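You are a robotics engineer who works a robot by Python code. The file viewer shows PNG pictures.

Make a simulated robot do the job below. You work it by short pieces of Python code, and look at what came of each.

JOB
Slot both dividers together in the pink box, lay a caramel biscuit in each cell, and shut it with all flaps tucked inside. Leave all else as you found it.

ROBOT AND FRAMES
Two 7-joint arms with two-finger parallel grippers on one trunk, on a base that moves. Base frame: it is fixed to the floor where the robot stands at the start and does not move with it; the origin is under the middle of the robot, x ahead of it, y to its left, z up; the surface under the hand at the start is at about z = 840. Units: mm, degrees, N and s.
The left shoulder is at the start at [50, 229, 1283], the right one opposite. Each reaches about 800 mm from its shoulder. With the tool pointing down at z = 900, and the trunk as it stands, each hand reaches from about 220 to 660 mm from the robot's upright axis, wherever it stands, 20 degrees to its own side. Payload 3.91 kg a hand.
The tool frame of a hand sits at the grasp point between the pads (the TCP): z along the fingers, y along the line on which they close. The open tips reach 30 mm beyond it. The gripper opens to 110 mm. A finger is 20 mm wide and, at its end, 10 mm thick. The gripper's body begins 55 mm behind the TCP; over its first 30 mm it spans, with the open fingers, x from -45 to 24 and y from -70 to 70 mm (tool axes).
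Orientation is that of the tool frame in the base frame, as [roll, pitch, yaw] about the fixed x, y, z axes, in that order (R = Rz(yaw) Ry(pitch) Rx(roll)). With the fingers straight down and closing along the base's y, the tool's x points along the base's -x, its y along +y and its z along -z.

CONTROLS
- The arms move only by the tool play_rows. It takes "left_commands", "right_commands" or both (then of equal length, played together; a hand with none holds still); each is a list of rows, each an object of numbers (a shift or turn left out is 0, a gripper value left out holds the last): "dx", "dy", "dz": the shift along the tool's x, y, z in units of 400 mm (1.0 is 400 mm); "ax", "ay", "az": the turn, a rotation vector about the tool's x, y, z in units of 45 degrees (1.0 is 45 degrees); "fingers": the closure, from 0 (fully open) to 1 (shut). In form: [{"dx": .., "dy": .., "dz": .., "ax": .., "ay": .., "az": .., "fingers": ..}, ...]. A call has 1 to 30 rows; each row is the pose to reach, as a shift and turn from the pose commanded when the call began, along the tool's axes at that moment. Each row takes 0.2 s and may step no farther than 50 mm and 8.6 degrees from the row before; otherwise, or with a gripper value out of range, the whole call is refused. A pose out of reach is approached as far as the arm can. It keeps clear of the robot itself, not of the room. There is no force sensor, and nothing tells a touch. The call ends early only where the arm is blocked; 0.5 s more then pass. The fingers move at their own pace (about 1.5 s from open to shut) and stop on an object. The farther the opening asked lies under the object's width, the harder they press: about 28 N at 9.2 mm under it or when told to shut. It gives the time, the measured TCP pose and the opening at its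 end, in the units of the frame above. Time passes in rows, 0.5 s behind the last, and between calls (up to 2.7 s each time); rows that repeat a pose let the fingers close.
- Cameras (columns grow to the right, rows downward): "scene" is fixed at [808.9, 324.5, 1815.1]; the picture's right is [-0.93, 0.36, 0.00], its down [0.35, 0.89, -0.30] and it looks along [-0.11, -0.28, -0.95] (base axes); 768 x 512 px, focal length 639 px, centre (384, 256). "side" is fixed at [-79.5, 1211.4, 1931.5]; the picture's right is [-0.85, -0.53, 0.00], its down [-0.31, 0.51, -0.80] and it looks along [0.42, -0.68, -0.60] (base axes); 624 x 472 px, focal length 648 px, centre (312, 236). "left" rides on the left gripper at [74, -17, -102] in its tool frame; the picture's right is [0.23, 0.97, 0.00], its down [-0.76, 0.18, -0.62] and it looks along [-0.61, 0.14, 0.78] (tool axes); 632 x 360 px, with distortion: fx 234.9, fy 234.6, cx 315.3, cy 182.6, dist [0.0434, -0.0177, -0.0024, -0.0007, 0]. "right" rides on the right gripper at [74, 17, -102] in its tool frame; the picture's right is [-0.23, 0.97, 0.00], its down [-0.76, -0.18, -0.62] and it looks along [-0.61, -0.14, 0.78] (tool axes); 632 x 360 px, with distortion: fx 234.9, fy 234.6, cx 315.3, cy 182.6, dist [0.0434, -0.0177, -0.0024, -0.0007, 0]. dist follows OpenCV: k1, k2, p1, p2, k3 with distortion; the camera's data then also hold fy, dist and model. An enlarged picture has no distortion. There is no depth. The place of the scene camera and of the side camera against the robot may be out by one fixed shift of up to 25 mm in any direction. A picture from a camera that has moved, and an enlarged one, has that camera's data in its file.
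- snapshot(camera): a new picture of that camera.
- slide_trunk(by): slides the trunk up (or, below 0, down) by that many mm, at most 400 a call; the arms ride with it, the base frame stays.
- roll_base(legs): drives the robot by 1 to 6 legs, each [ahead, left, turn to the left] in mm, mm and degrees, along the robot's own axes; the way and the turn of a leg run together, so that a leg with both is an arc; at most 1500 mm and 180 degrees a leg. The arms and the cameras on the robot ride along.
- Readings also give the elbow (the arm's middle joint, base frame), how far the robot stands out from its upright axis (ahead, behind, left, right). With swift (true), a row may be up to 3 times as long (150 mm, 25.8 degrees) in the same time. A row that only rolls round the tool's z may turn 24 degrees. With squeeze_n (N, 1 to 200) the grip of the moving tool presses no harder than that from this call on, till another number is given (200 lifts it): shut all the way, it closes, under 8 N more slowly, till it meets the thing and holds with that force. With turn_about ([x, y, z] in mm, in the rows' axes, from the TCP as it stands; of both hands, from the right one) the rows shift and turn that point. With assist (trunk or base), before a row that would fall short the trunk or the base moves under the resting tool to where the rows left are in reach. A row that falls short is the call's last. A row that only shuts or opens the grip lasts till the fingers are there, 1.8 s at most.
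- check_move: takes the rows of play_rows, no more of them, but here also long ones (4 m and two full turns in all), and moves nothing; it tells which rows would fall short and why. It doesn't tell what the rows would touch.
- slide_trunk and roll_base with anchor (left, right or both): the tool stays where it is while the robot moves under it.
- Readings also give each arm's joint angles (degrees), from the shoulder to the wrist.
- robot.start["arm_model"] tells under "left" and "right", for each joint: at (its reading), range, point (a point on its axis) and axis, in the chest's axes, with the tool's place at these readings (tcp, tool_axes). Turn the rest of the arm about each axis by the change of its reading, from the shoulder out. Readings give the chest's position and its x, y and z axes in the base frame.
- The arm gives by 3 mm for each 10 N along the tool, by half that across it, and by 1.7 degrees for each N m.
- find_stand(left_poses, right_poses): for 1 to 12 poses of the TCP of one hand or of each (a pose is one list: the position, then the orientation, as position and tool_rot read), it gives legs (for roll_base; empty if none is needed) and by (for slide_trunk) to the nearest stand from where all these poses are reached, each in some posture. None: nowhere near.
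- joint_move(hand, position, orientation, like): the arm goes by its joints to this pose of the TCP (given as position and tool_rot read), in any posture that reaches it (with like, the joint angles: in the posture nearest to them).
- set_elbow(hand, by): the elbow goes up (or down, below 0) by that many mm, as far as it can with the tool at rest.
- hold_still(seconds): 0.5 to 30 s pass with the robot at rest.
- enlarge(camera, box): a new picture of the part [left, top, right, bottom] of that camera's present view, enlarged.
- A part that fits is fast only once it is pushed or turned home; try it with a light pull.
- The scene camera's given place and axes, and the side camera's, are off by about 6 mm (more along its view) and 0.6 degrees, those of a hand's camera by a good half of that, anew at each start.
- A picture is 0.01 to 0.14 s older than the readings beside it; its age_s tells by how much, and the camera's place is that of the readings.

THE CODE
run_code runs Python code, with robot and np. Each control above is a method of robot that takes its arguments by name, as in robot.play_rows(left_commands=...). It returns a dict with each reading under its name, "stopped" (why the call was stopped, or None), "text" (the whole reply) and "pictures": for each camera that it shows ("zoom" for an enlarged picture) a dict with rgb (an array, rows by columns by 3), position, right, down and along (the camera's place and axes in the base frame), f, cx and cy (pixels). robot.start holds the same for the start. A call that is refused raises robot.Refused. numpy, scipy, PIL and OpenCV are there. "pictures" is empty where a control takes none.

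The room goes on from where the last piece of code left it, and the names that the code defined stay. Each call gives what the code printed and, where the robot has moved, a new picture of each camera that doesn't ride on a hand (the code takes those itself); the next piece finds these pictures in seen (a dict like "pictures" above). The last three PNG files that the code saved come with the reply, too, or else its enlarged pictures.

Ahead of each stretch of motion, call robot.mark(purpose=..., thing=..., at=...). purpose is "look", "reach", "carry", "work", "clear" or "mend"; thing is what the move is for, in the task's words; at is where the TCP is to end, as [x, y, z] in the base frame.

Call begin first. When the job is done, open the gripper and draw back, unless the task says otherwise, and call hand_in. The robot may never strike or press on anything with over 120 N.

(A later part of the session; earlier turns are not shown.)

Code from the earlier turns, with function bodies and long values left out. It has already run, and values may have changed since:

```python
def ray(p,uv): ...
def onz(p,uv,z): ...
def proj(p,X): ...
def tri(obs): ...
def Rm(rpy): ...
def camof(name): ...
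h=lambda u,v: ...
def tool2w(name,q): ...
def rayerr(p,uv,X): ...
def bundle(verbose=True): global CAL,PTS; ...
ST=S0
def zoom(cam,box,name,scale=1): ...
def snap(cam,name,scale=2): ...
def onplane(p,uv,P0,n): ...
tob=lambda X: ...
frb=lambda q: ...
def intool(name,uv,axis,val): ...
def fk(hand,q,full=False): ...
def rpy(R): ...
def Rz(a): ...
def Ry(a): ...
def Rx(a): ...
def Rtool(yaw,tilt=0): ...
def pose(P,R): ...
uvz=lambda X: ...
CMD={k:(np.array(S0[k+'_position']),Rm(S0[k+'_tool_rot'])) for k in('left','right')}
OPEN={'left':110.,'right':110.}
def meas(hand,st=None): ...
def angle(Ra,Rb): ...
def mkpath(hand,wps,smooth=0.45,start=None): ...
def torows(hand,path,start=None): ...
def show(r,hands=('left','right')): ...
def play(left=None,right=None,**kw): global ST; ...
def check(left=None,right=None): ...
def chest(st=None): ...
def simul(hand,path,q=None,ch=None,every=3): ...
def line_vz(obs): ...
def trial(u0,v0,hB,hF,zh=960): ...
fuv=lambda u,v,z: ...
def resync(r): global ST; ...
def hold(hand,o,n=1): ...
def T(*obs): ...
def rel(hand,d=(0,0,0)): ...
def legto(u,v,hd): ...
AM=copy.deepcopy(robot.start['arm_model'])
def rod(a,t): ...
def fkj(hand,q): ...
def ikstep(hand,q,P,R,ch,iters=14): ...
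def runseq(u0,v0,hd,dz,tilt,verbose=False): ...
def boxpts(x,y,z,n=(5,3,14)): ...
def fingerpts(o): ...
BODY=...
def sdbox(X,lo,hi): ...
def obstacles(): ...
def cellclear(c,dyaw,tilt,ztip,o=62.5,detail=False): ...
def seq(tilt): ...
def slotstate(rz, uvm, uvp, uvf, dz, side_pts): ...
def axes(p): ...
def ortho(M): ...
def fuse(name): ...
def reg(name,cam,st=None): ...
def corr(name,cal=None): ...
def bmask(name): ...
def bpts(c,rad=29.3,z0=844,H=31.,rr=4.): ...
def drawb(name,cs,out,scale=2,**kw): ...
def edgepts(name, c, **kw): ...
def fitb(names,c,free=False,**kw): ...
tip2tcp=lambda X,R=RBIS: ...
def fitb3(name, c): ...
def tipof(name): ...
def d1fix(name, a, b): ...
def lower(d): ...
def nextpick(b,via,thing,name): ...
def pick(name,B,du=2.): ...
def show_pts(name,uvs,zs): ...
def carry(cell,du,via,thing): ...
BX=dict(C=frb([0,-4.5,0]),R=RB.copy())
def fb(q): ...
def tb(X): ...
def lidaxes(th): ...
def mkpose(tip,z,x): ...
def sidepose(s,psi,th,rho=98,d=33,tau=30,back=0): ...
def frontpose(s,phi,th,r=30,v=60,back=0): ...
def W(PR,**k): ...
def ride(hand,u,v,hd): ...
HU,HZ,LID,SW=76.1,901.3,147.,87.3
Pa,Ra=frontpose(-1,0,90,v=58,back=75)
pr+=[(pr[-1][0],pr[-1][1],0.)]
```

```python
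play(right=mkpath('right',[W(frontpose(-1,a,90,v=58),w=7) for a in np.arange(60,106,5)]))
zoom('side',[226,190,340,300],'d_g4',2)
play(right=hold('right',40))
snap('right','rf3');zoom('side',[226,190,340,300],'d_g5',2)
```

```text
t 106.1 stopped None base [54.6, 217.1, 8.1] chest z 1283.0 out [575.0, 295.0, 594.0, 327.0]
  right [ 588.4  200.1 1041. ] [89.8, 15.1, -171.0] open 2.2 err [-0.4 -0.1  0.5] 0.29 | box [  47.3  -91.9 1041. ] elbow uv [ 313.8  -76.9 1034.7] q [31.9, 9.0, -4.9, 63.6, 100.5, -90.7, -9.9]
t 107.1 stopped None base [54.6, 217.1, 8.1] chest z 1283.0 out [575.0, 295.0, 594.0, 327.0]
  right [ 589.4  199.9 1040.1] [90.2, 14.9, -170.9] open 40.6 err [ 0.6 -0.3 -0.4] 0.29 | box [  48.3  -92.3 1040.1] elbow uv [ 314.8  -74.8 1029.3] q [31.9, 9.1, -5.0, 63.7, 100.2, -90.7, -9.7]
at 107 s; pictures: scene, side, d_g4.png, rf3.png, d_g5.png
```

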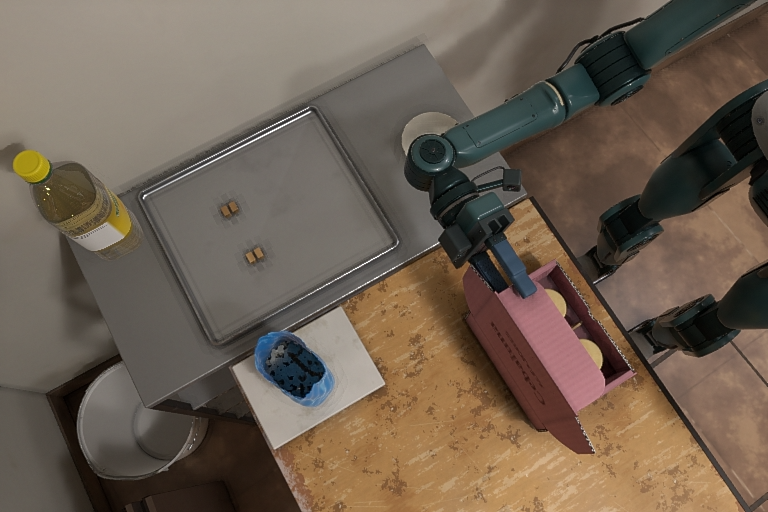

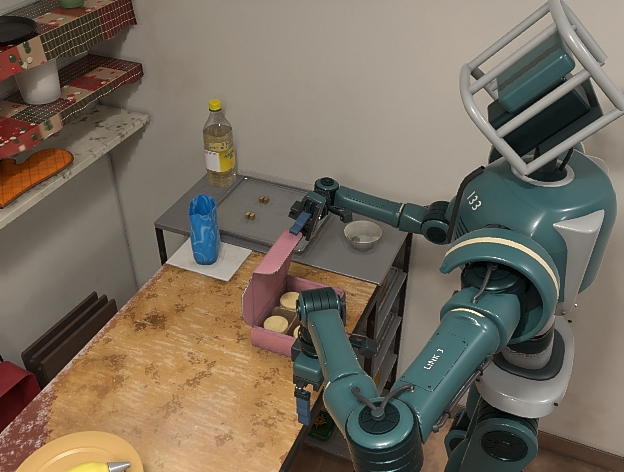

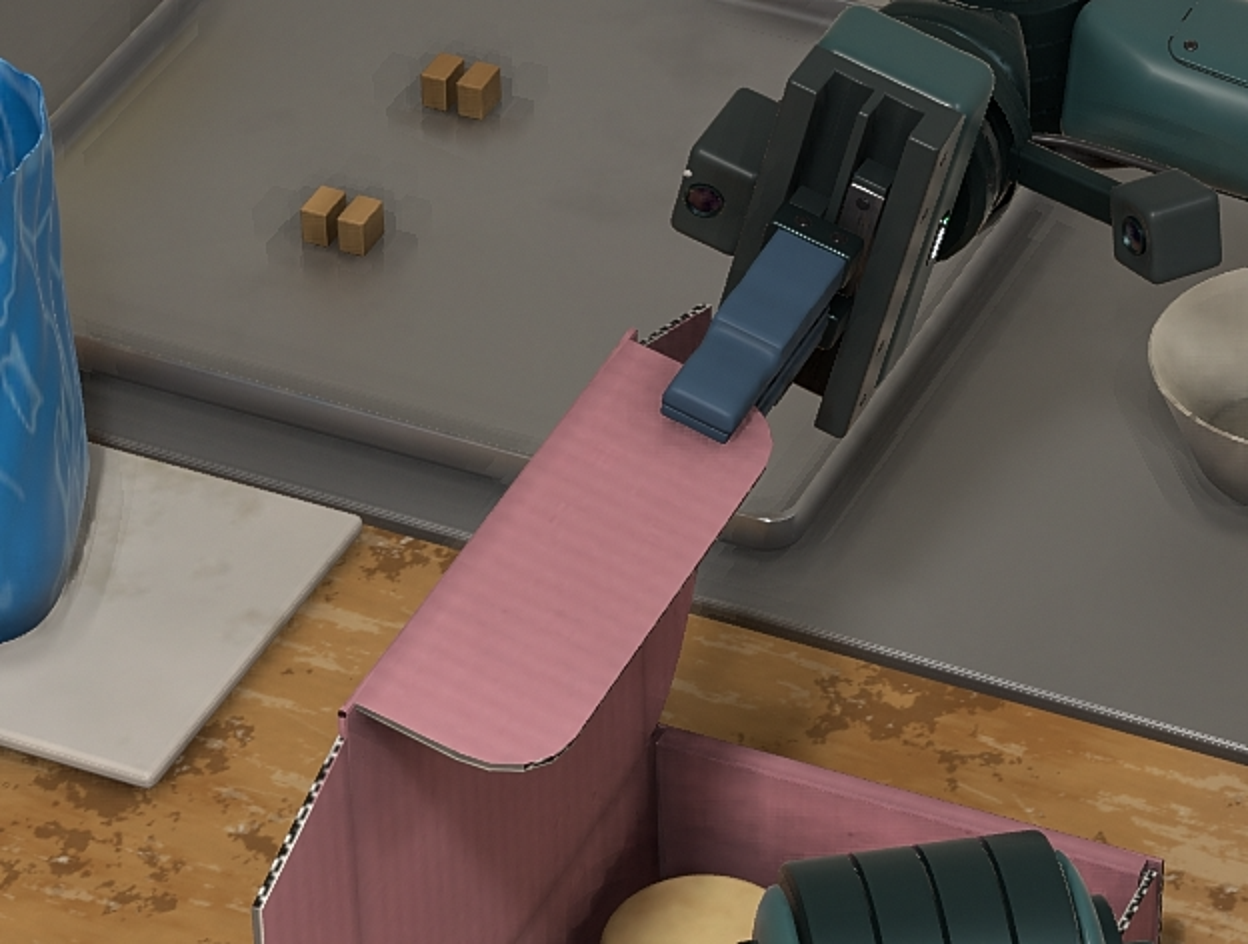

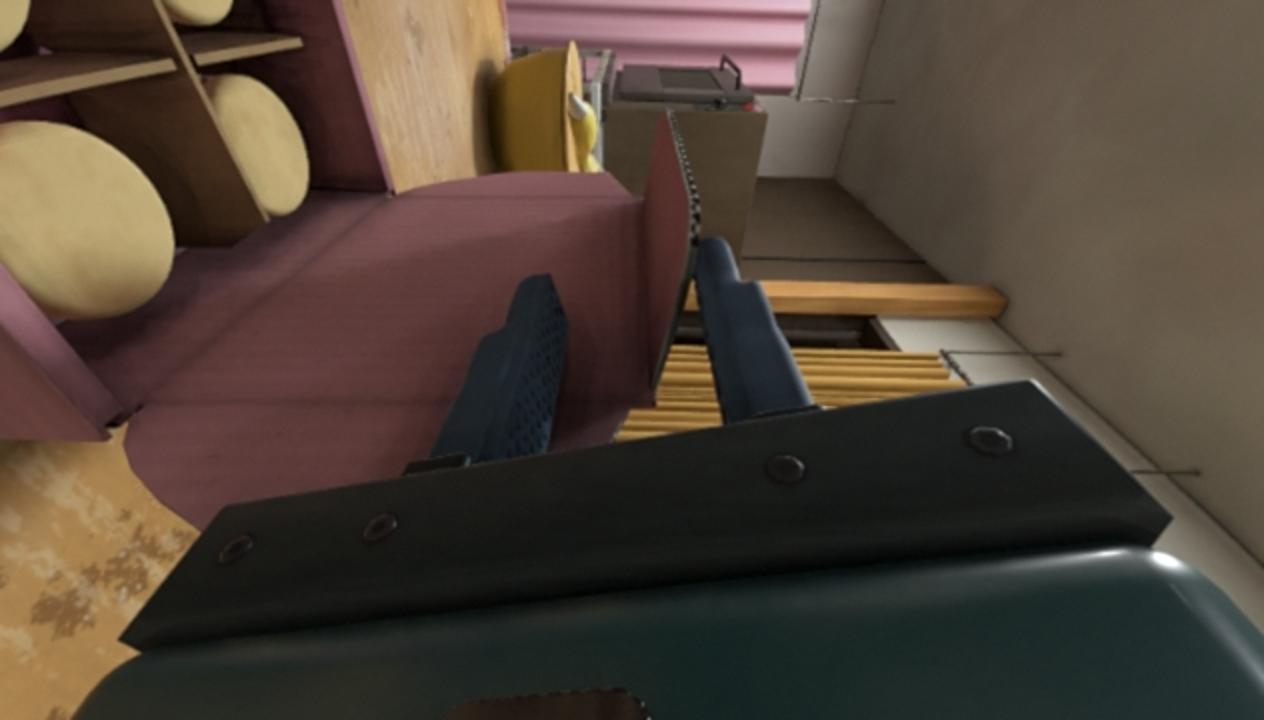

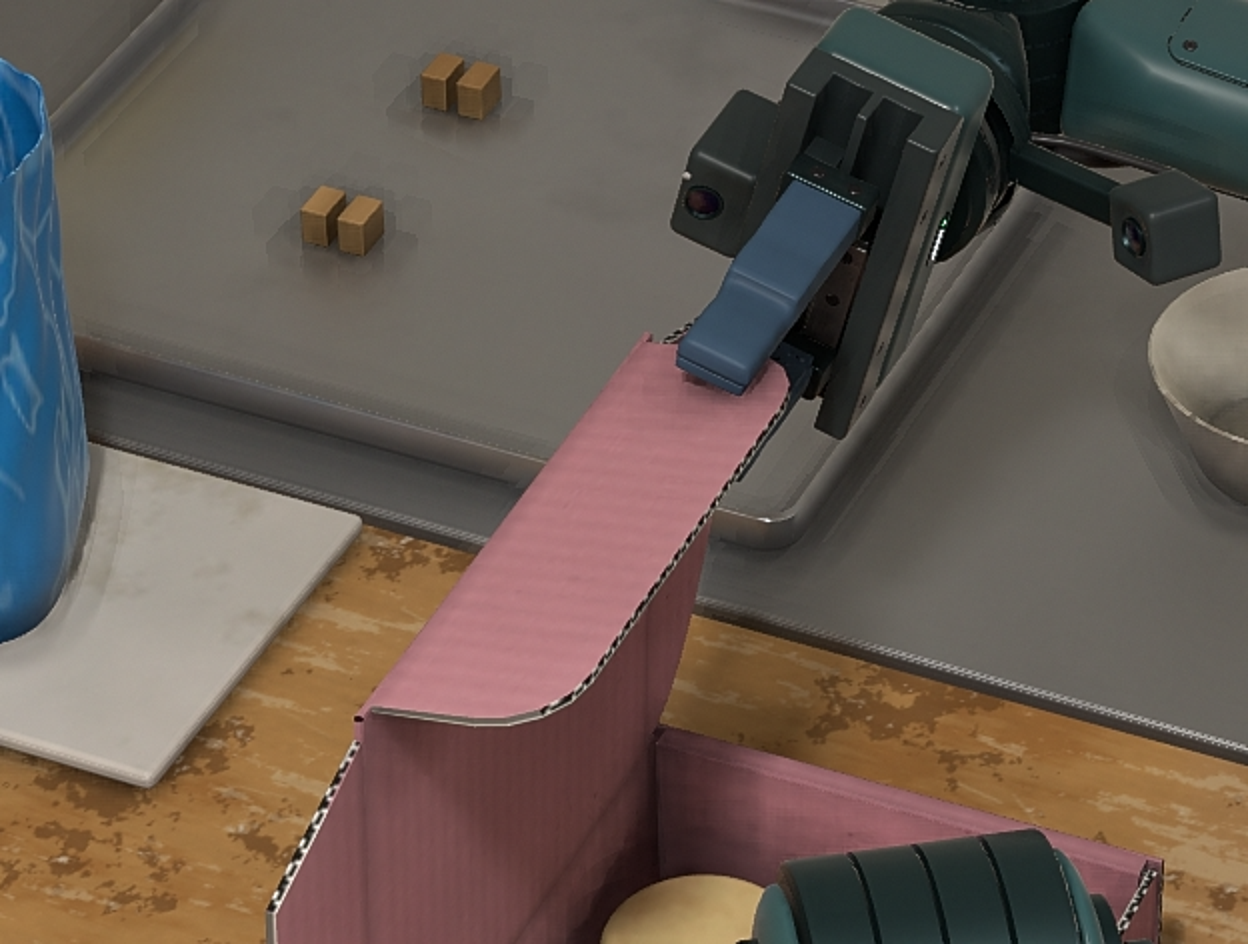

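```python
def onv(name,uv,v): return tb(onplane(corr(name),h(*uv),fb([0,v,0]),BX['R'][:,1]))
def angles(tube,corner):
    a=tube-[HU,0,HZ];th=np.degrees(np.arctan2(a[2],-a[0]));b=corner-tube;g=np.degrees(np.arctan2(b[2],-b[0]))
    print('tube',tube,'corner',corner,'lid',round(th,1),'len',round(np.hypot(a[0],a[2]),1),'flap fold',round(th-g,1),'len',round(np.hypot(b[0],b[2]),1))
angles(onv('d_g2',(338,712),87.4),onv('d_g2',(347,541),76.3))
angles(onv('d_g3',(342,714),87.4),onv('d_g3',(494,638),76.3))
angles(onv('d_g4',(342,714),87.4),onv('d_g4',(524,767),76.3))
angles(onv('d_g5',(359,718),87.4),onv('d_g5',(543,711),76.3))
zoom('right',[300,80,400,220],'rf3z',2)
```

```text
tube [  76.1   87.4 1048. ] corner [  76.4   76.3 1093.4] lid 90.0 len 146.7 flap fold -0.5 len 45.4
tube [  75.    87.4 1047.7] corner [  37.6   76.3 1075.3] lid 89.6 len 146.4 flap fold 53.1 len 46.5
tube [  75.    87.4 1047.7] corner [  31.1   76.3 1036.3] lid 89.6 len 146.4 flap fold 104.1 len 45.3
tube [  70.3   87.4 1047.9] corner [  25.2   76.3 1056.2] lid 87.7 len 146.8 flap fold 77.3 len 45.9
at 107 s; pictures: rf3z.png
```

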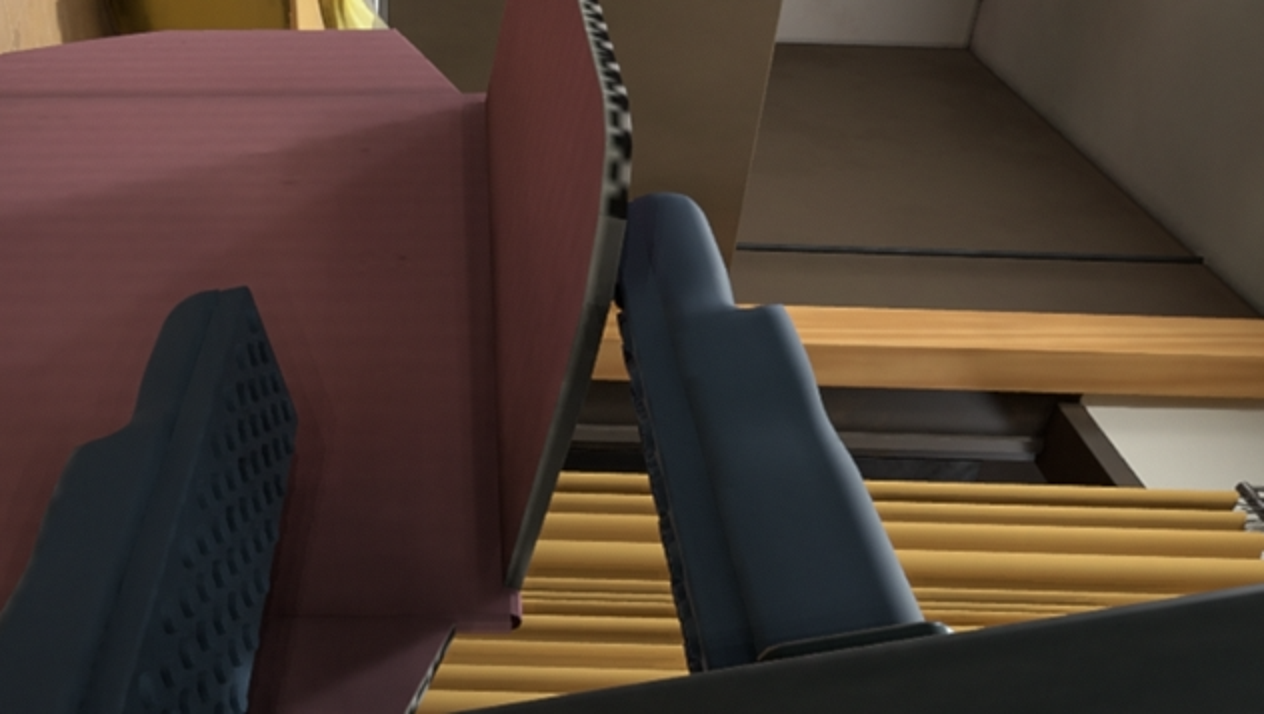

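```python
def swivel(hand,q,P,R,ch,dz):
    q=np.array(q,float);z0=(ch[0]+ch[1]@fkj(hand,q)[2][3])[2];rg=np.array(AM[hand]['range'])
    for _ in range(200):
        T_,RT,pts,J=fkj(hand,q);n=np.linalg.svd(J)[2][-1];z=(ch[0]+ch[1]@pts[3])[2]
        if abs(z-z0)>=abs(dz):break
        z2=(ch[0]+ch[1]@fkj(hand,q+n)[2][3])[2];n=n*np.sign((z2-z)*dz)
        q2=q+n*1.0
        if((q2<rg[:,0]-5)|(q2>rg[:,1]+5)).any():break
        q,e,el=ikstep(hand,q2,P,R,ch)
    return q,uvz(el)
def sideseq(s): return [W(sidepose(s,0,90,back=45)),W(sidepose(s,0,90))]+[W(sidepose(s,a,90)) for a in np.arange(15,91,15)]+[W(sidepose(s,90,a)) for a in np.arange(80,29,-10)]
for dz in(-120,-165):
    q,el=swivel('left',ST['left_joint angles'],*CMD['left'],chest(),dz);print('swivel',dz,q.round(0),el.round(0))
    simul('left',mkpath('left',sideseq(1)),q=q,every=4)
print('right');simul('right',mkpath('right',[W(frontpose(-1,105,90,v=58,back=85))]+sideseq(-1)),every=4)
```

```text
swivel -120 [  12.   64.  -17.  135. -111.  106. -131.] [ 186.  708. 1147.]
0 tcp uv [ 398.6  496.6 1032.7] q [  14.   62.  -18.  134. -111.  106. -134.] err 0.0 elbow uv [ 192.  705. 1143.]
4 tcp uv [ 476.7  452.  1043. ] q [  34.   57.  -35.  122. -108.   96. -162.] err 0.0 elbow uv [ 251.  687. 1146.]
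8 tcp uv [ 556.   406.8 1053.5] q [ 118.   47. -137.  117.  -97.   38. -162.] err 55.2 elbow uv [ 339.  651. 1372.]
12 tcp uv [ 632.8  360.4 1059.2] q [ 111.   39. -137.  108. -120.   18. -162.] err 108.3 elbow uv [ 375.  617. 1359.]
16 tcp uv [ 621.1  334.1 1025.3] q [ 109.   34. -137.  104. -105.   20. -162.] err 52.1 elbow uv [ 391.  596. 1356.]
20 tcp uv [ 601.3  319.6 1025.3] q [ 112.   31. -137.  104. -103.   27. -137.] err 0.0 elbow uv [ 396.  581. 1369.]
24 tcp uv [ 591.3  297.2 1025.3] q [ 107.   25. -129.  108. -120.   49.  -90.] err 0.0 elbow uv [ 415.  549. 1356.]
28 tcp uv [ 550.8  288.7 1000.6] q [ 100.   17. -135.  119. -154.   73.  -50.] err 0.0 elbow uv [ 435.  508. 1323.]
32 tcp uv [513.  288.3 943.8] q [  86.   -2. -137.  109. -154.  105.  -36.] err 76.2 elbow uv [ 444.  410. 1246.]
34 tcp uv [507.  288.2 921.7] q [  82.   -3. -137.  103. -154.  105.  -35.] err 106.2 elbow uv [ 441.  401. 1228.]
swivel -165 [  10.   59.  -13.  135. -113.  110. -133.] [ 184.  697. 1127.]
0 tcp uv [ 398.6  496.6 1032.7] q [  12.   58.  -14.  134. -113.  110. -136.] err 0.0 elbow uv [ 190.  695. 1124.]
4 tcp uv [ 476.7  452.  1043. ] q [  34.   57.  -35.  122. -108.   96. -162.] err 0.0 elbow uv [ 251.  687. 1146.]
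8 tcp uv [ 556.   406.8 1053.5] q [ 118.   47. -137.  117.  -97.   38. -162.] err 55.2 elbow uv [ 339.  651. 1372.]
12 tcp uv [ 632.8  360.4 1059.2] q [ 111.   39. -137.  108. -120.   18. -162.] err 108.3 elbow uv [ 375.  617. 1359.]
16 tcp uv [ 621.1  334.1 1025.3] q [ 109.   34. -137.  104. -105.   20. -162.] err 52.1 elbow uv [ 391.  596. 1356.]
20 tcp uv [ 601.3  319.6 1025.3] q [ 112.   31. -137.  104. -103.   27. -137.] err 0.0 elbow uv [ 396.  581. 1369.]
24 tcp uv [ 591.3  297.2 1025.3] q [ 107.   25. -129.  108. -120.   49.  -90.] err 0.0 elbow uv [ 415.  549. 1356.]
28 tcp uv [ 550.8  288.7 1000.6] q [ 100.   17. -135.  119. -154.   73.  -50.] err 0.0 elbow uv [ 435.  508. 1323.]
32 tcp uv [513.  288.3 943.8] q [  86.   -2. -137.  109. -154.  105.  -36.] err 76.2 elbow uv [ 444.  410. 1246.]
34 tcp uv [507.  288.2 921.7] q [  82.   -3. -137.  103. -154.  105.  -35.] err 106.2 elbow uv [ 441.  401. 1228.]
right
0 tcp uv [ 611.5   99.  1040.5] q [ 32.  10.  -4.  63. 101. -92. -10.] err 0.0 elbow uv [ 313.  -80. 1034.]
4 tcp uv [ 617.2   31.7 1044.5] q [  40.   18.   -6.   55.   99. -103.  -23.] err 0.0 elbow uv [ 339. -119. 1068.]
8 tcp uv [ 626.2   36.6 1051.9] q [  47.   20.  -16.   57.   89. -105.  -40.] err 0.0 elbow uv [ 365. -127. 1099.]
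12 tcp uv [ 635.2   41.4 1059.4] q [  52.   22.  -25.   66.   78. -103.  -53.] err 0.0 elbow uv [ 374. -134. 1116.]
16 tcp uv [ 639.    65.6 1028.3] q [ 49.  22. -32.  75.  67. -96. -59.] err 0.0 elbow uv [ 367. -131. 1105.]
20 tcp uv [ 616.4   73.9 1025.3] q [ 39.  24. -29.  95.  54. -90. -25.] err 0.0 elbow uv [ 328. -142. 1069.]
24 tcp uv [ 599.3   90.8 1025.3] q [ 33.  20. -31. 106.  33. -92.   9.] err 0.0 elbow uv [ 311. -120. 1044.]
28 tcp uv [ 590.5  113.1 1024.3] q [  32.   11.  -36.  107.   10. -101.   36.] err 0.0 elbow uv [ 310.  -71. 1030.]
32 tcp uv [539.5 114.  987.1] q [ 12.  21. -48. 120. -22. -74.  53.] err 0.0 elbow uv [ 210. -121.  997.]
36 tcp uv [510.5 113.7 928.1] q [  0.  22. -54. 102. -78. -54.  96.] err 0.0 elbow uv [ 147. -128.  990.]
37 tcp uv [509.  113.6 921.7] q [  0.  22. -56.  99. -84. -55. 101.] err 0.0 elbow uv [ 149. -127.  990.]
at 107 s; pictures: none, as the robot has not moved
```

```python
def handpts(hand,o):
    B=BODY.copy()
    if hand=='left':B[:,1]*=-1
    return np.vstack([fingerpts(o)[::7],B])
Pl,Rl=sidepose(1,0,90,back=85)
qt,e,el=ikstep('left',[52,22,-25,66,78,-100,-53],Pl,Rl,chest(),40);print(qt.round(0),e,uvz(el))
q0=np.array(ST['left_joint angles']);c,Rc=chest()
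for s in np.linspace(0,1,11):
    T_,RT,pts,J=fkj('left',q0+(qt-q0)*s);X=tb((handpts('left',110)@RT.T+T_)@Rc.T+c)
    print(round(s,1),'tcp',tb(c+Rc@T_).round(0),'elbow',uvz(c+Rc@pts[3]).round(0),'clear',sdbox(X,[-77,-136,840],[78,136,1075]).min().round(0),'zmin',X[:,2].min().round(0))
simul('left',mkpath('left',sideseq(1),start=(Pl,Rl)),q=qt,every=4)
```

```text
[  55.   27.  -29.   77.   73. -104.  -57.] 0.059856832767214985 [ 378.   562.2 1136.3]
0.0 tcp [-169.  303. 1032.] elbow [ 206.  735. 1269.] clear 127.0 zmin 1005.0
0.1 tcp [-132.  213. 1062.] elbow [ 234.  727. 1262.] clear 33.0 zmin 1018.0
0.2 tcp [ -83.  140. 1128.] elbow [ 259.  717. 1253.] clear 29.0 zmin 1067.0
0.3 tcp [ -22.  103. 1213.] elbow [ 283.  704. 1242.] clear 76.0 zmin 1151.0
0.4 tcp [  49.  111. 1288.] elbow [ 305.  689. 1230.] clear 150.0 zmin 1205.0
0.5 tcp [ 120.  153. 1327.] elbow [ 324.  672. 1216.] clear 183.0 zmin 1227.0
0.6 tcp [ 177.  207. 1315.] elbow [ 340.  653. 1201.] clear 202.0 zmin 1224.0
0.7 tcp [ 204.  243. 1257.] elbow [ 354.  632. 1185.] clear 176.0 zmin 1193.0
0.8 tcp [ 193.  244. 1182.] elbow [ 365.  610. 1169.] clear 142.0 zmin 1112.0
0.9 tcp [ 146.  215. 1121.] elbow [ 373.  587. 1153.] clear 65.0 zmin 1064.0
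1.0 tcp [  76.  178. 1099.] elbow [ 378.  562. 1136.] clear 20.0 zmin 1070.0
0 tcp uv [ 637.4  372.6 1085.8] q [  54.   26.  -30.   77.   72. -102.  -58.] err 0.0 elbow uv [ 376.  559. 1130.]
4 tcp uv [ 624.9  335.5 1025.3] q [ 43.  24. -31.  87.  62. -91. -40.] err 0.0 elbow uv [ 345.  551. 1085.]
8 tcp uv [ 604.2  323.  1025.3] q [ 35.  23. -30. 103.  44. -89.  -5.] err 0.0 elbow uv [ 317.  546. 1057.]
12 tcp uv [ 592.3  302.1 1025.3] q [ 33.  16. -34. 108.  21. -97.  26.] err 0.0 elbow uv [ 313.  506. 1038.]
16 tcp uv [ 562.8  288.9 1010. ] q [ 23.  15. -43. 116.  -4. -92.  46.] err 0.0 elbow uv [ 270.  501. 1011.]
20 tcp uv [519.2 288.4 959.1] q [  6.  23. -55. 114. -49. -64.  73.] err 0.0 elbow uv [178. 541. 995.]
23 tcp uv [507.  288.2 921.7] q [  3.  23. -60.  98. -81. -61. 101.] err 0.0 elbow uv [164. 535. 991.]
at 107 s; pictures: none, as the robot has not moved
```

```python
def jm_eval(q0,Pt,Rt,seed):
    qt,e,el=ikstep('left',seed,Pt,Rt,chest(),40);c,Rc=chest();P0=c+Rc@fkj('left',q0)[0];cl=[];dev=[];zs=[]
    for s in np.linspace(0,1,21):
        T_,RT,pts,J=fkj('left',q0+(qt-q0)*s);X=tb((handpts('left',110)@RT.T+T_)@Rc.T+c);P=c+Rc@T_
        cl.append(sdbox(X,[-77,-136,840],[78,136,1075]).min());t=np.clip((P-P0)@(Pt-P0)/np.sum((Pt-P0)**2),0,1);dev.append(np.linalg.norm(P-P0-t*(Pt-P0)))
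    print('target',tb(Pt).round(0),qt.round(0),round(e,1),'clear',round(min(cl)),'dev',round(max(dev)));return qt
for dv,dz,du in[(60,0,0),(120,20,-30),(160,30,-60)]:
    Pt=Pl+BX['R']@[du,dv,dz];jm_eval(q0,Pt,Rl,qt)
for d in[(40,40,70),(80,60,70)]:
    P1=CMD['left'][0]+BX['R']@np.array(d,float);q1=simul('left',mkpath('left',[dict(P=P1)]),every=0);print('from',tb(P1).round(0),q1.round(0))
    for dv,dz,du in[(40,20,0),(90,30,0)]: jm_eval(q1,Pl+BX['R']@[du,dv,dz],Rl,qt)
```

```text
target [  76.  238. 1099.] [  55.   33.  -27.   75.   76. -105.  -64.] 0.0 clear 29 dev 246
target [  46.  298. 1119.] [  55.   45.  -29.   79.   86. -105.  -65.] 0.0 clear 29 dev 226
target [  16.  338. 1129.] [  52.   53.  -28.   83.   93. -105.  -67.] 0.0 clear 31 dev 225
from [-129.  341. 1102.] [  88.   82.  -86.  126.  -89.   92. -136.]
target [  76.  218. 1119.] [  58.   32.  -30.   76.   78. -105.  -60.] 0.0 clear 64 dev 286
target [  76.  268. 1129.] [  61.   38.  -33.   72.   83. -105.  -65.] 0.0 clear 81 dev 277
from [ -89.  361. 1102.] [  88.   78.  -87.  116.  -89.   92. -142.]
target [  76.  218. 1119.] [  58.   32.  -30.   76.   78. -105.  -60.] 0.0 clear 64 dev 287
target [  76.  268. 1129.] [  61.   38.  -33.   72.   83. -105.  -65.] 0.0 clear 92 dev 278
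at 107 s; pictures: none, as the robot has not moved
```

```python
import inspect
zoom('side',[190,160,400,380],'s_now',2)
zoom('scene',[400,180,700,500],'c_now',2)
r=robot.hold_still if False else None
print(CMD, OPEN)
```

```text
{'left': (array([ 315.4,  551.6, 1031.7]), array([[-1. , -0.1,  0. ],
       [-0.1,  1. , -0. ],
       [-0. , -0. , -1. ]])), 'right': (array([ 588.8,  200.2, 1040.5]), array([[-1. , -0.3, -0.2],
       [-0.1, -0. ,  1. ],
       [-0.3,  1. ,  0. ]]))} {'left': 110.0, 'right': 40}
at 107 s; pictures: s_now.png, c_now.png
```

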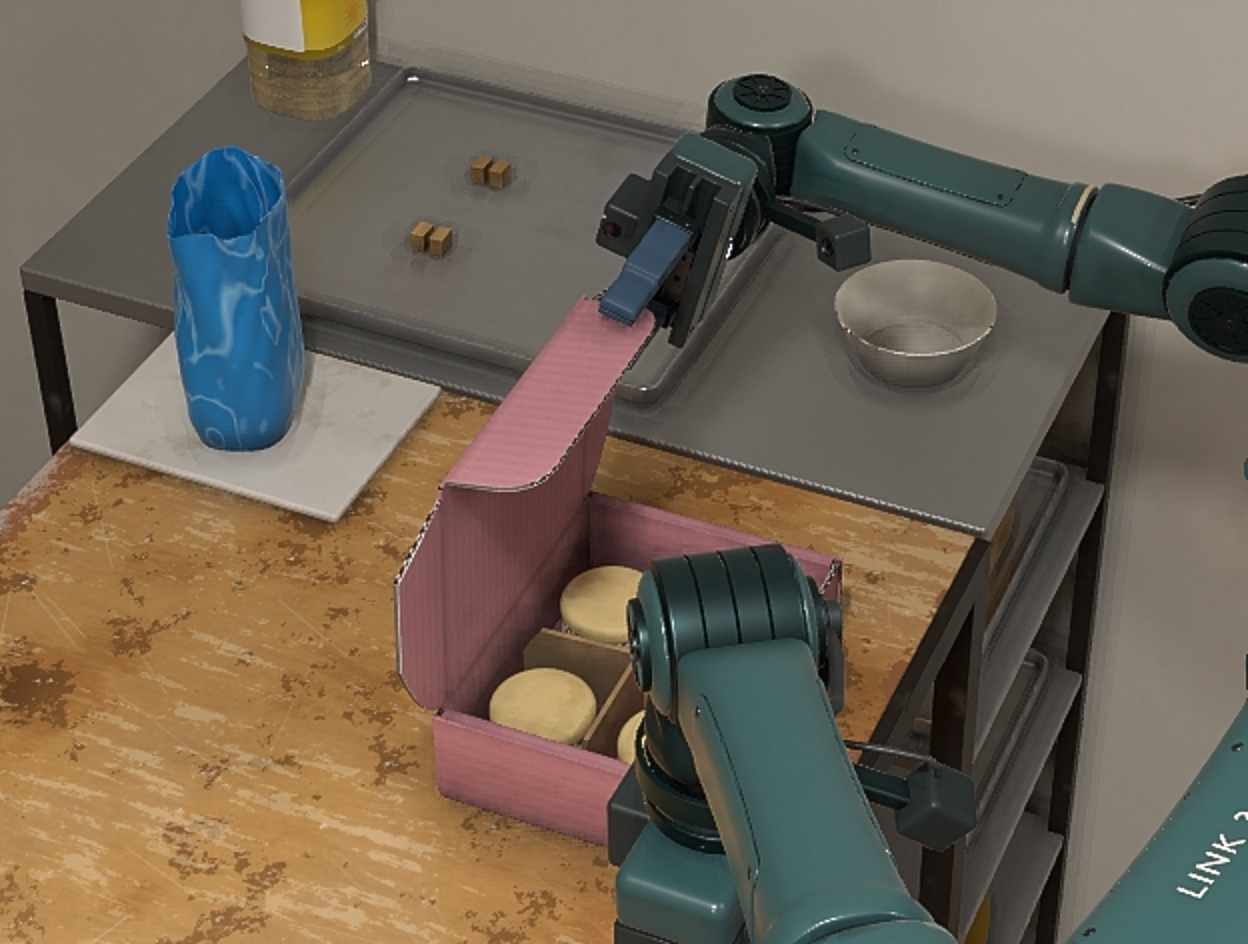

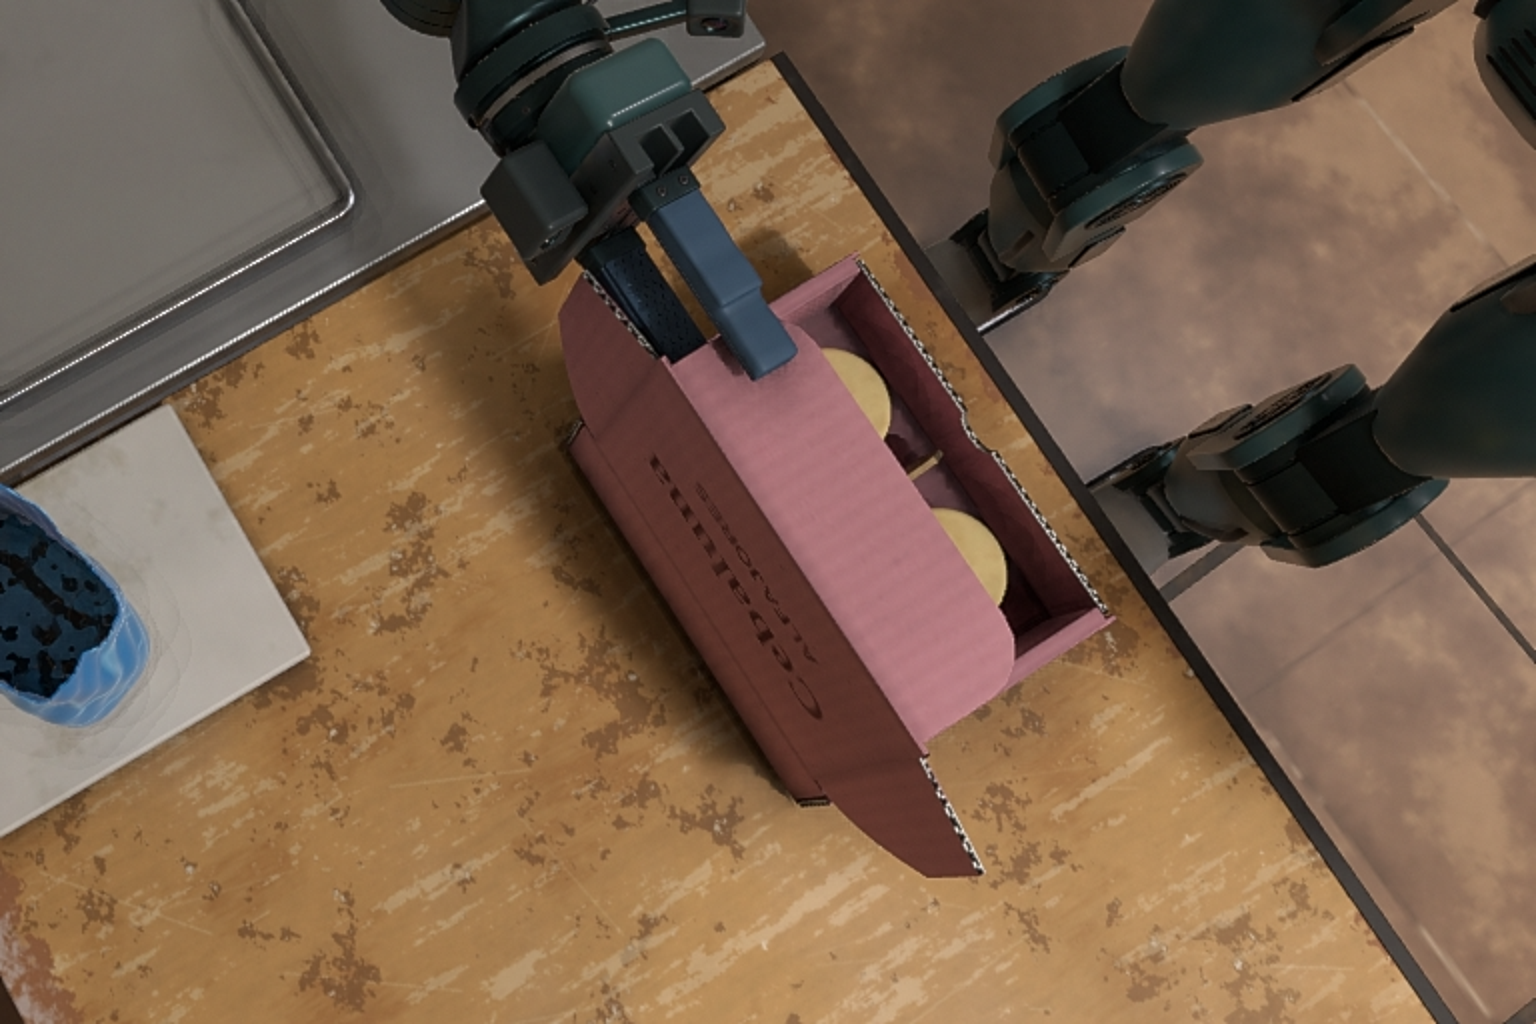

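```python
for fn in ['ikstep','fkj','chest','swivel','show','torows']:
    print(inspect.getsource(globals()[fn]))
print(BODY.min(0),BODY.max(0),BODY.shape)
am=robot.start['arm_model']['left']
print(am)
print(ST['text'])
```

```text
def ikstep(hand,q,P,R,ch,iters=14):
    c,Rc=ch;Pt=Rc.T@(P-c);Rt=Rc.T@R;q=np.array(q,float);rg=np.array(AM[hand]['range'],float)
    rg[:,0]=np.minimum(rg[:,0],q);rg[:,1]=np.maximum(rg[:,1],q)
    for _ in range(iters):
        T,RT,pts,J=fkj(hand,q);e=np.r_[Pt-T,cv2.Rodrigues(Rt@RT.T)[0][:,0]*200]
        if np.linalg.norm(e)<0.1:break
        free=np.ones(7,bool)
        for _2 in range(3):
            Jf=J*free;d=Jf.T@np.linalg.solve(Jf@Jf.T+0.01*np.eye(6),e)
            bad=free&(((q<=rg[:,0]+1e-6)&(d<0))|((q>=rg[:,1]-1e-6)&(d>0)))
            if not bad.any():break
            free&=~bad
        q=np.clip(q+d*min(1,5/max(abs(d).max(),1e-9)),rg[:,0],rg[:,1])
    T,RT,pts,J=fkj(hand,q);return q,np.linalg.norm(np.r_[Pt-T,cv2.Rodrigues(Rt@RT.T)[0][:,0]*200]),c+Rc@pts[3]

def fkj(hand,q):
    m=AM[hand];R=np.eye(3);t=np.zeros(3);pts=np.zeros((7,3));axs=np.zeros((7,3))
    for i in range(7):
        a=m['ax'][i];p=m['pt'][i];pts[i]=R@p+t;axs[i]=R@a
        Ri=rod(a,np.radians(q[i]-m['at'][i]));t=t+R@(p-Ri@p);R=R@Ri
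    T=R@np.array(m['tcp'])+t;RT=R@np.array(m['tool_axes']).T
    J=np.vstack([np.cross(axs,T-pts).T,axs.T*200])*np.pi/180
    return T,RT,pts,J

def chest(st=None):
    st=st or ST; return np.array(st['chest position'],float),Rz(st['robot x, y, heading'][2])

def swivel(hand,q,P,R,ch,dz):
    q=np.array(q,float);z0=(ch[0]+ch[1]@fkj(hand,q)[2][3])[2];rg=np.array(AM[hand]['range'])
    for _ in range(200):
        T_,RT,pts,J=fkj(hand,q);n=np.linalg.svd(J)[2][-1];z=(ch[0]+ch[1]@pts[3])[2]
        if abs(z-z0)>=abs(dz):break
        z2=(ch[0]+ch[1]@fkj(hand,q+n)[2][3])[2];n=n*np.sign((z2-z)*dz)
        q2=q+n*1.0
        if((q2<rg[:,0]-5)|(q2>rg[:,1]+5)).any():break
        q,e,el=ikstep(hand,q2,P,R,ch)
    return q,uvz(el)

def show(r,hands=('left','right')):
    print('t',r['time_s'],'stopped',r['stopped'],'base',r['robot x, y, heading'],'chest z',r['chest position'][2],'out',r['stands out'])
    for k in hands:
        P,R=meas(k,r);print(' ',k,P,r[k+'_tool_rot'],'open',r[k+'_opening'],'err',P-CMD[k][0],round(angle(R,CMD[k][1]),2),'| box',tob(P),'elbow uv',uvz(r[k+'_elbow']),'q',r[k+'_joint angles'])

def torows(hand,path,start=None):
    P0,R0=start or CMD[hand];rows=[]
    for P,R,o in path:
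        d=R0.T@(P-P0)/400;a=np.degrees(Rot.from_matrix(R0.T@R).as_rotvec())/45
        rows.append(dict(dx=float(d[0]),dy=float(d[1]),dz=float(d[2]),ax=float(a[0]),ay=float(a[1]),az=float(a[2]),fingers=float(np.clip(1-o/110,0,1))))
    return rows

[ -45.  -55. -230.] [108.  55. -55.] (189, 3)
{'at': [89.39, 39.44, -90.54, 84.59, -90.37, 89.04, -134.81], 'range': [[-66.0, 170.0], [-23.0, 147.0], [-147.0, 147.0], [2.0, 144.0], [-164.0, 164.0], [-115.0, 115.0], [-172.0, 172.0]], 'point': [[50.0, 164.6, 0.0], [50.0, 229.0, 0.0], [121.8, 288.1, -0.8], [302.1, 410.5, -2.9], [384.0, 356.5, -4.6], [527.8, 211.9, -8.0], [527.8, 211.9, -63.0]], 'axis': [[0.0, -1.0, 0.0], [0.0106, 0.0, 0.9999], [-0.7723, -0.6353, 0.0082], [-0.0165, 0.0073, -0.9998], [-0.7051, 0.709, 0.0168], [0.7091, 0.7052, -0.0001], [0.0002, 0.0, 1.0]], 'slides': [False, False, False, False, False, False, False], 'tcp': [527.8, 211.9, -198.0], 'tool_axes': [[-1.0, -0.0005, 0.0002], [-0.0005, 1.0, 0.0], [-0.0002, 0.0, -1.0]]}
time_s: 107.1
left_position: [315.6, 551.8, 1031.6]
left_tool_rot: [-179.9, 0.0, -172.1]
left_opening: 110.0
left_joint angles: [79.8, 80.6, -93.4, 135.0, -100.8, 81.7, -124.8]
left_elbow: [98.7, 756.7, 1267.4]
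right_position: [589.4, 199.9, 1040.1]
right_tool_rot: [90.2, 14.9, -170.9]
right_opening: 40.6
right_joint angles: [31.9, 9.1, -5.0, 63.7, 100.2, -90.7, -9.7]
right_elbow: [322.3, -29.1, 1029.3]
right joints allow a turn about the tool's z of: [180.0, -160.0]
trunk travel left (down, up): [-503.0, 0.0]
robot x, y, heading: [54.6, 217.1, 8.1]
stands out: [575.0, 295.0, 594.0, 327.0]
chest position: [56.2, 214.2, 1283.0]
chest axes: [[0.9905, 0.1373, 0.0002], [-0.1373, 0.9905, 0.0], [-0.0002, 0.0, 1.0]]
at 107 s; pictures: none, as the robot has not moved
```

```python
c,Rc=chest()
def poseq(hand,q):
    T_,RT,pts,J=fkj(hand,q);c,Rc=chest();return c+Rc@T_,Rc@RT
q0=np.array(ST['left_joint angles']);P0,R0=CMD['left']
Pl,Rl=sidepose(1,0,90,back=85)
for pre,post in [((60,50,70),(0,90,30)),((80,60,70),(0,60,30)),((80,70,70),(0,110,30))]:
    Pa=P0+BX['R']@np.array(pre)
    qa=simul('left',mkpath('left',[dict(P=Pa)]),every=0)
    qb=jm_eval(qa,Pl+BX['R']@np.array(post),Rl,[61,38,-33,72,83,-105,-65])
    for s in np.linspace(0,1,11):
        P,R=poseq('left',qa+(qb-qa)*s);print('  ',round(s,1),tb(P).round(0),(BX['R'].T@R[:,2]).round(2),(BX['R'].T@R[:,0]).round(2),(qa+(qb-qa)*s).round(0))
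```

```text
target [  76.  268. 1129.] [  61.   38.  -33.   72.   83. -105.  -65.] 0.0 clear 86 dev 277
   0.0 [-109.  351. 1102.] [-0. -0. -1.] [-1.  0. -0.] [  88.   80.  -86.  121.  -89.   92. -139.]
   0.1 [ -66.  261. 1136.] [ 0.1 -0.5 -0.9] [-1.  -0.2 -0. ] [  86.   76.  -81.  116.  -72.   72. -132.]
   0.2 [ -19.  195. 1208.] [ 0.2 -0.8 -0.6] [-0.9 -0.4  0.1] [  83.   72.  -76.  111.  -55.   52. -124.]
   0.3 [  36.  173. 1295.] [ 0.4 -0.9 -0.1] [-0.8 -0.4  0.4] [  80.   67.  -70.  106.  -37.   33. -117.]
   0.4 [  96.  199. 1365.] [ 0.6 -0.8  0.2] [-0.6 -0.3  0.8] [  77.   63.  -65.  102.  -20.   13. -109.]
   0.5 [ 155.  256. 1393.] [ 0.8 -0.5  0.3] [-0.3  0.   0.9] [  75.   59.  -60.   97.   -3.   -7. -102.]
   0.6 [ 199.  316. 1365.] [ 1.  -0.1  0.1] [-0.1  0.5  0.9] [ 72.  55. -54.  92.  14. -26. -95.]
   0.7 [ 216.  350. 1294.] [ 1.   0.  -0.2] [0.1 0.8 0.6] [ 69.  51. -49.  87.  32. -46. -87.]
   0.8 [ 198.  344. 1211.] [ 0.8 -0.  -0.6] [0.2 1.  0.2] [ 66.  47. -43.  82.  49. -66. -80.]
   0.9 [ 147.  308. 1150.] [ 0.5 -0.3 -0.9] [ 0.1  1.  -0.2] [ 64.  42. -38.  77.  66. -85. -72.]
   1.0 [  76.  268. 1129.] [-0.  -0.5 -0.9] [ 0.   0.9 -0.5] [  61.   38.  -33.   72.   83. -105.  -65.]
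target [  76.  238. 1129.] [  61.   36.  -33.   75.   83. -104.  -61.] 0.0 clear 87 dev 275
   0.0 [ -89.  361. 1102.] [-0. -0. -1.] [-1.  0. -0.] [  88.   78.  -87.  116.  -89.   92. -142.]
   0.1 [ -46.  268. 1135.] [ 0.1 -0.5 -0.9] [-1.  -0.2 -0. ] [  86.   74.  -81.  112.  -72.   72. -134.]
   0.2 [  -1.  198. 1206.] [ 0.2 -0.8 -0.6] [-0.9 -0.4  0.1] [  83.   69.  -76.  108.  -55.   53. -126.]
   0.3 [  50.  172. 1291.] [ 0.4 -0.9 -0.2] [-0.8 -0.5  0.4] [  80.   65.  -71.  103.  -38.   33. -118.]
   0.4 [ 106.  192. 1361.] [ 0.6 -0.8  0.2] [-0.6 -0.3  0.8] [  77.   61.  -65.   99.  -21.   14. -110.]
   0.5 [ 162.  242. 1387.] [ 0.8 -0.5  0.3] [-0.3  0.1  0.9] [  75.   57.  -60.   95.   -3.   -6. -102.]
   0.6 [ 204.  295. 1359.] [ 1.  -0.2  0.1] [-0.   0.5  0.9] [ 72.  53. -55.  91.  14. -26. -93.]
   0.7 [ 221.  323. 1290.] [ 1.  -0.  -0.2] [0.1 0.8 0.6] [ 69.  48. -49.  87.  31. -45. -85.]
   0.8 [ 202.  314. 1210.] [ 0.8 -0.1 -0.6] [0.2 1.  0.1] [ 66.  44. -44.  83.  48. -65. -77.]
   0.9 [ 149.  277. 1150.] [ 0.5 -0.3 -0.8] [ 0.1  1.  -0.2] [ 63.  40. -39.  79.  65. -84. -69.]
   1.0 [  76.  238. 1129.] [ 0.  -0.5 -0.9] [ 0.   0.9 -0.5] [  61.   36.  -33.   75.   83. -104.  -61.]
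target [  76.  288. 1129.] [  61.   40.  -33.   71.   85. -105.  -67.] 0.0 clear 101 dev 278
   0.0 [ -89.  371. 1102.] [-0. -0. -1.] [-1.  0. -0.] [  88.   79.  -87.  115.  -89.   92. -144.]
   0.1 [ -42.  282. 1136.] [ 0.1 -0.5 -0.9] [-1.  -0.2 -0.1] [  86.   75.  -81.  111.  -72.   72. -136.]
   0.2 [   8.  219. 1208.] [ 0.3 -0.8 -0.6] [-0.9 -0.4  0.1] [  83.   71.  -76.  106.  -55.   52. -129.]
   0.3 [  62.  200. 1295.] [ 0.5 -0.9 -0.1] [-0.8 -0.5  0.4] [  80.   67.  -71.  102.  -37.   33. -121.]
   0.4 [ 119.  229. 1364.] [ 0.7 -0.7  0.2] [-0.6 -0.4  0.7] [  78.   63.  -65.   97.  -20.   13. -113.]
   0.5 [ 171.  288. 1388.] [ 0.9 -0.4  0.3] [-0.3 -0.   0.9] [  75.   60.  -60.   93.   -2.   -7. -106.]
   0.6 [ 209.  348. 1358.] [ 1.  -0.1  0.1] [-0.1  0.4  0.9] [ 72.  56. -55.  88.  15. -26. -98.]
   0.7 [ 220.  381. 1287.] [ 1.   0.1 -0.2] [0.1 0.8 0.6] [ 70.  52. -49.  84.  33. -46. -90.]
   0.8 [ 198.  372. 1205.] [ 0.8  0.  -0.6] [0.1 1.  0.2] [ 67.  48. -44.  79.  50. -66. -83.]
   0.9 [ 146.  332. 1146.] [ 0.4 -0.2 -0.9] [ 0.1  1.  -0.2] [ 64.  44. -39.  75.  67. -85. -75.]
   1.0 [  76.  288. 1129.] [ 0.  -0.5 -0.9] [-0.   0.9 -0.5] [  61.   40.  -33.   71.   85. -105.  -67.]
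at 107 s; pictures: none, as the robot has not moved
```

```python
Pf,Rf=CMD['right']
Pb,Rb=frontpose(-1,105,90,v=58,back=88)
up=Rf[:,1]
print(BX['R'].T@up)
pr=mkpath('right',[dict(P=Pf+up*14+(Pb-Pf)*0.2,v=15),dict(P=Pb+up*14,v=25)])
robot.mark(purpose='clear',thing='front flap of the pink box',at=[float(x) for x in pr[-1][0]])
r=play(right=pr)
zoom('side',[226,190,340,300],'s_ff',2)
zoom('scene',[440,220,660,470],'c_ff',2)
```

```text
[-0.3 -0.   1. ]
t 108.6 stopped None base [54.6, 217.1, 8.1] chest z 1283.0 out [574.0, 295.0, 594.0, 401.0]
  right [ 599.3  112.5 1055.9] [90.2, 14.9, -170.9] open 40.3 err [ 0.5 -0.2  1.8] 0.29 | box [  45.6 -180.2 1055.9] elbow uv [ 316.5 -116.2 1047.3] q [33.6, 16.9, -0.3, 60.8, 104.8, -99.0, -9.5]
at 109 s; pictures: scene, side, s_ff.png, c_ff.png
```

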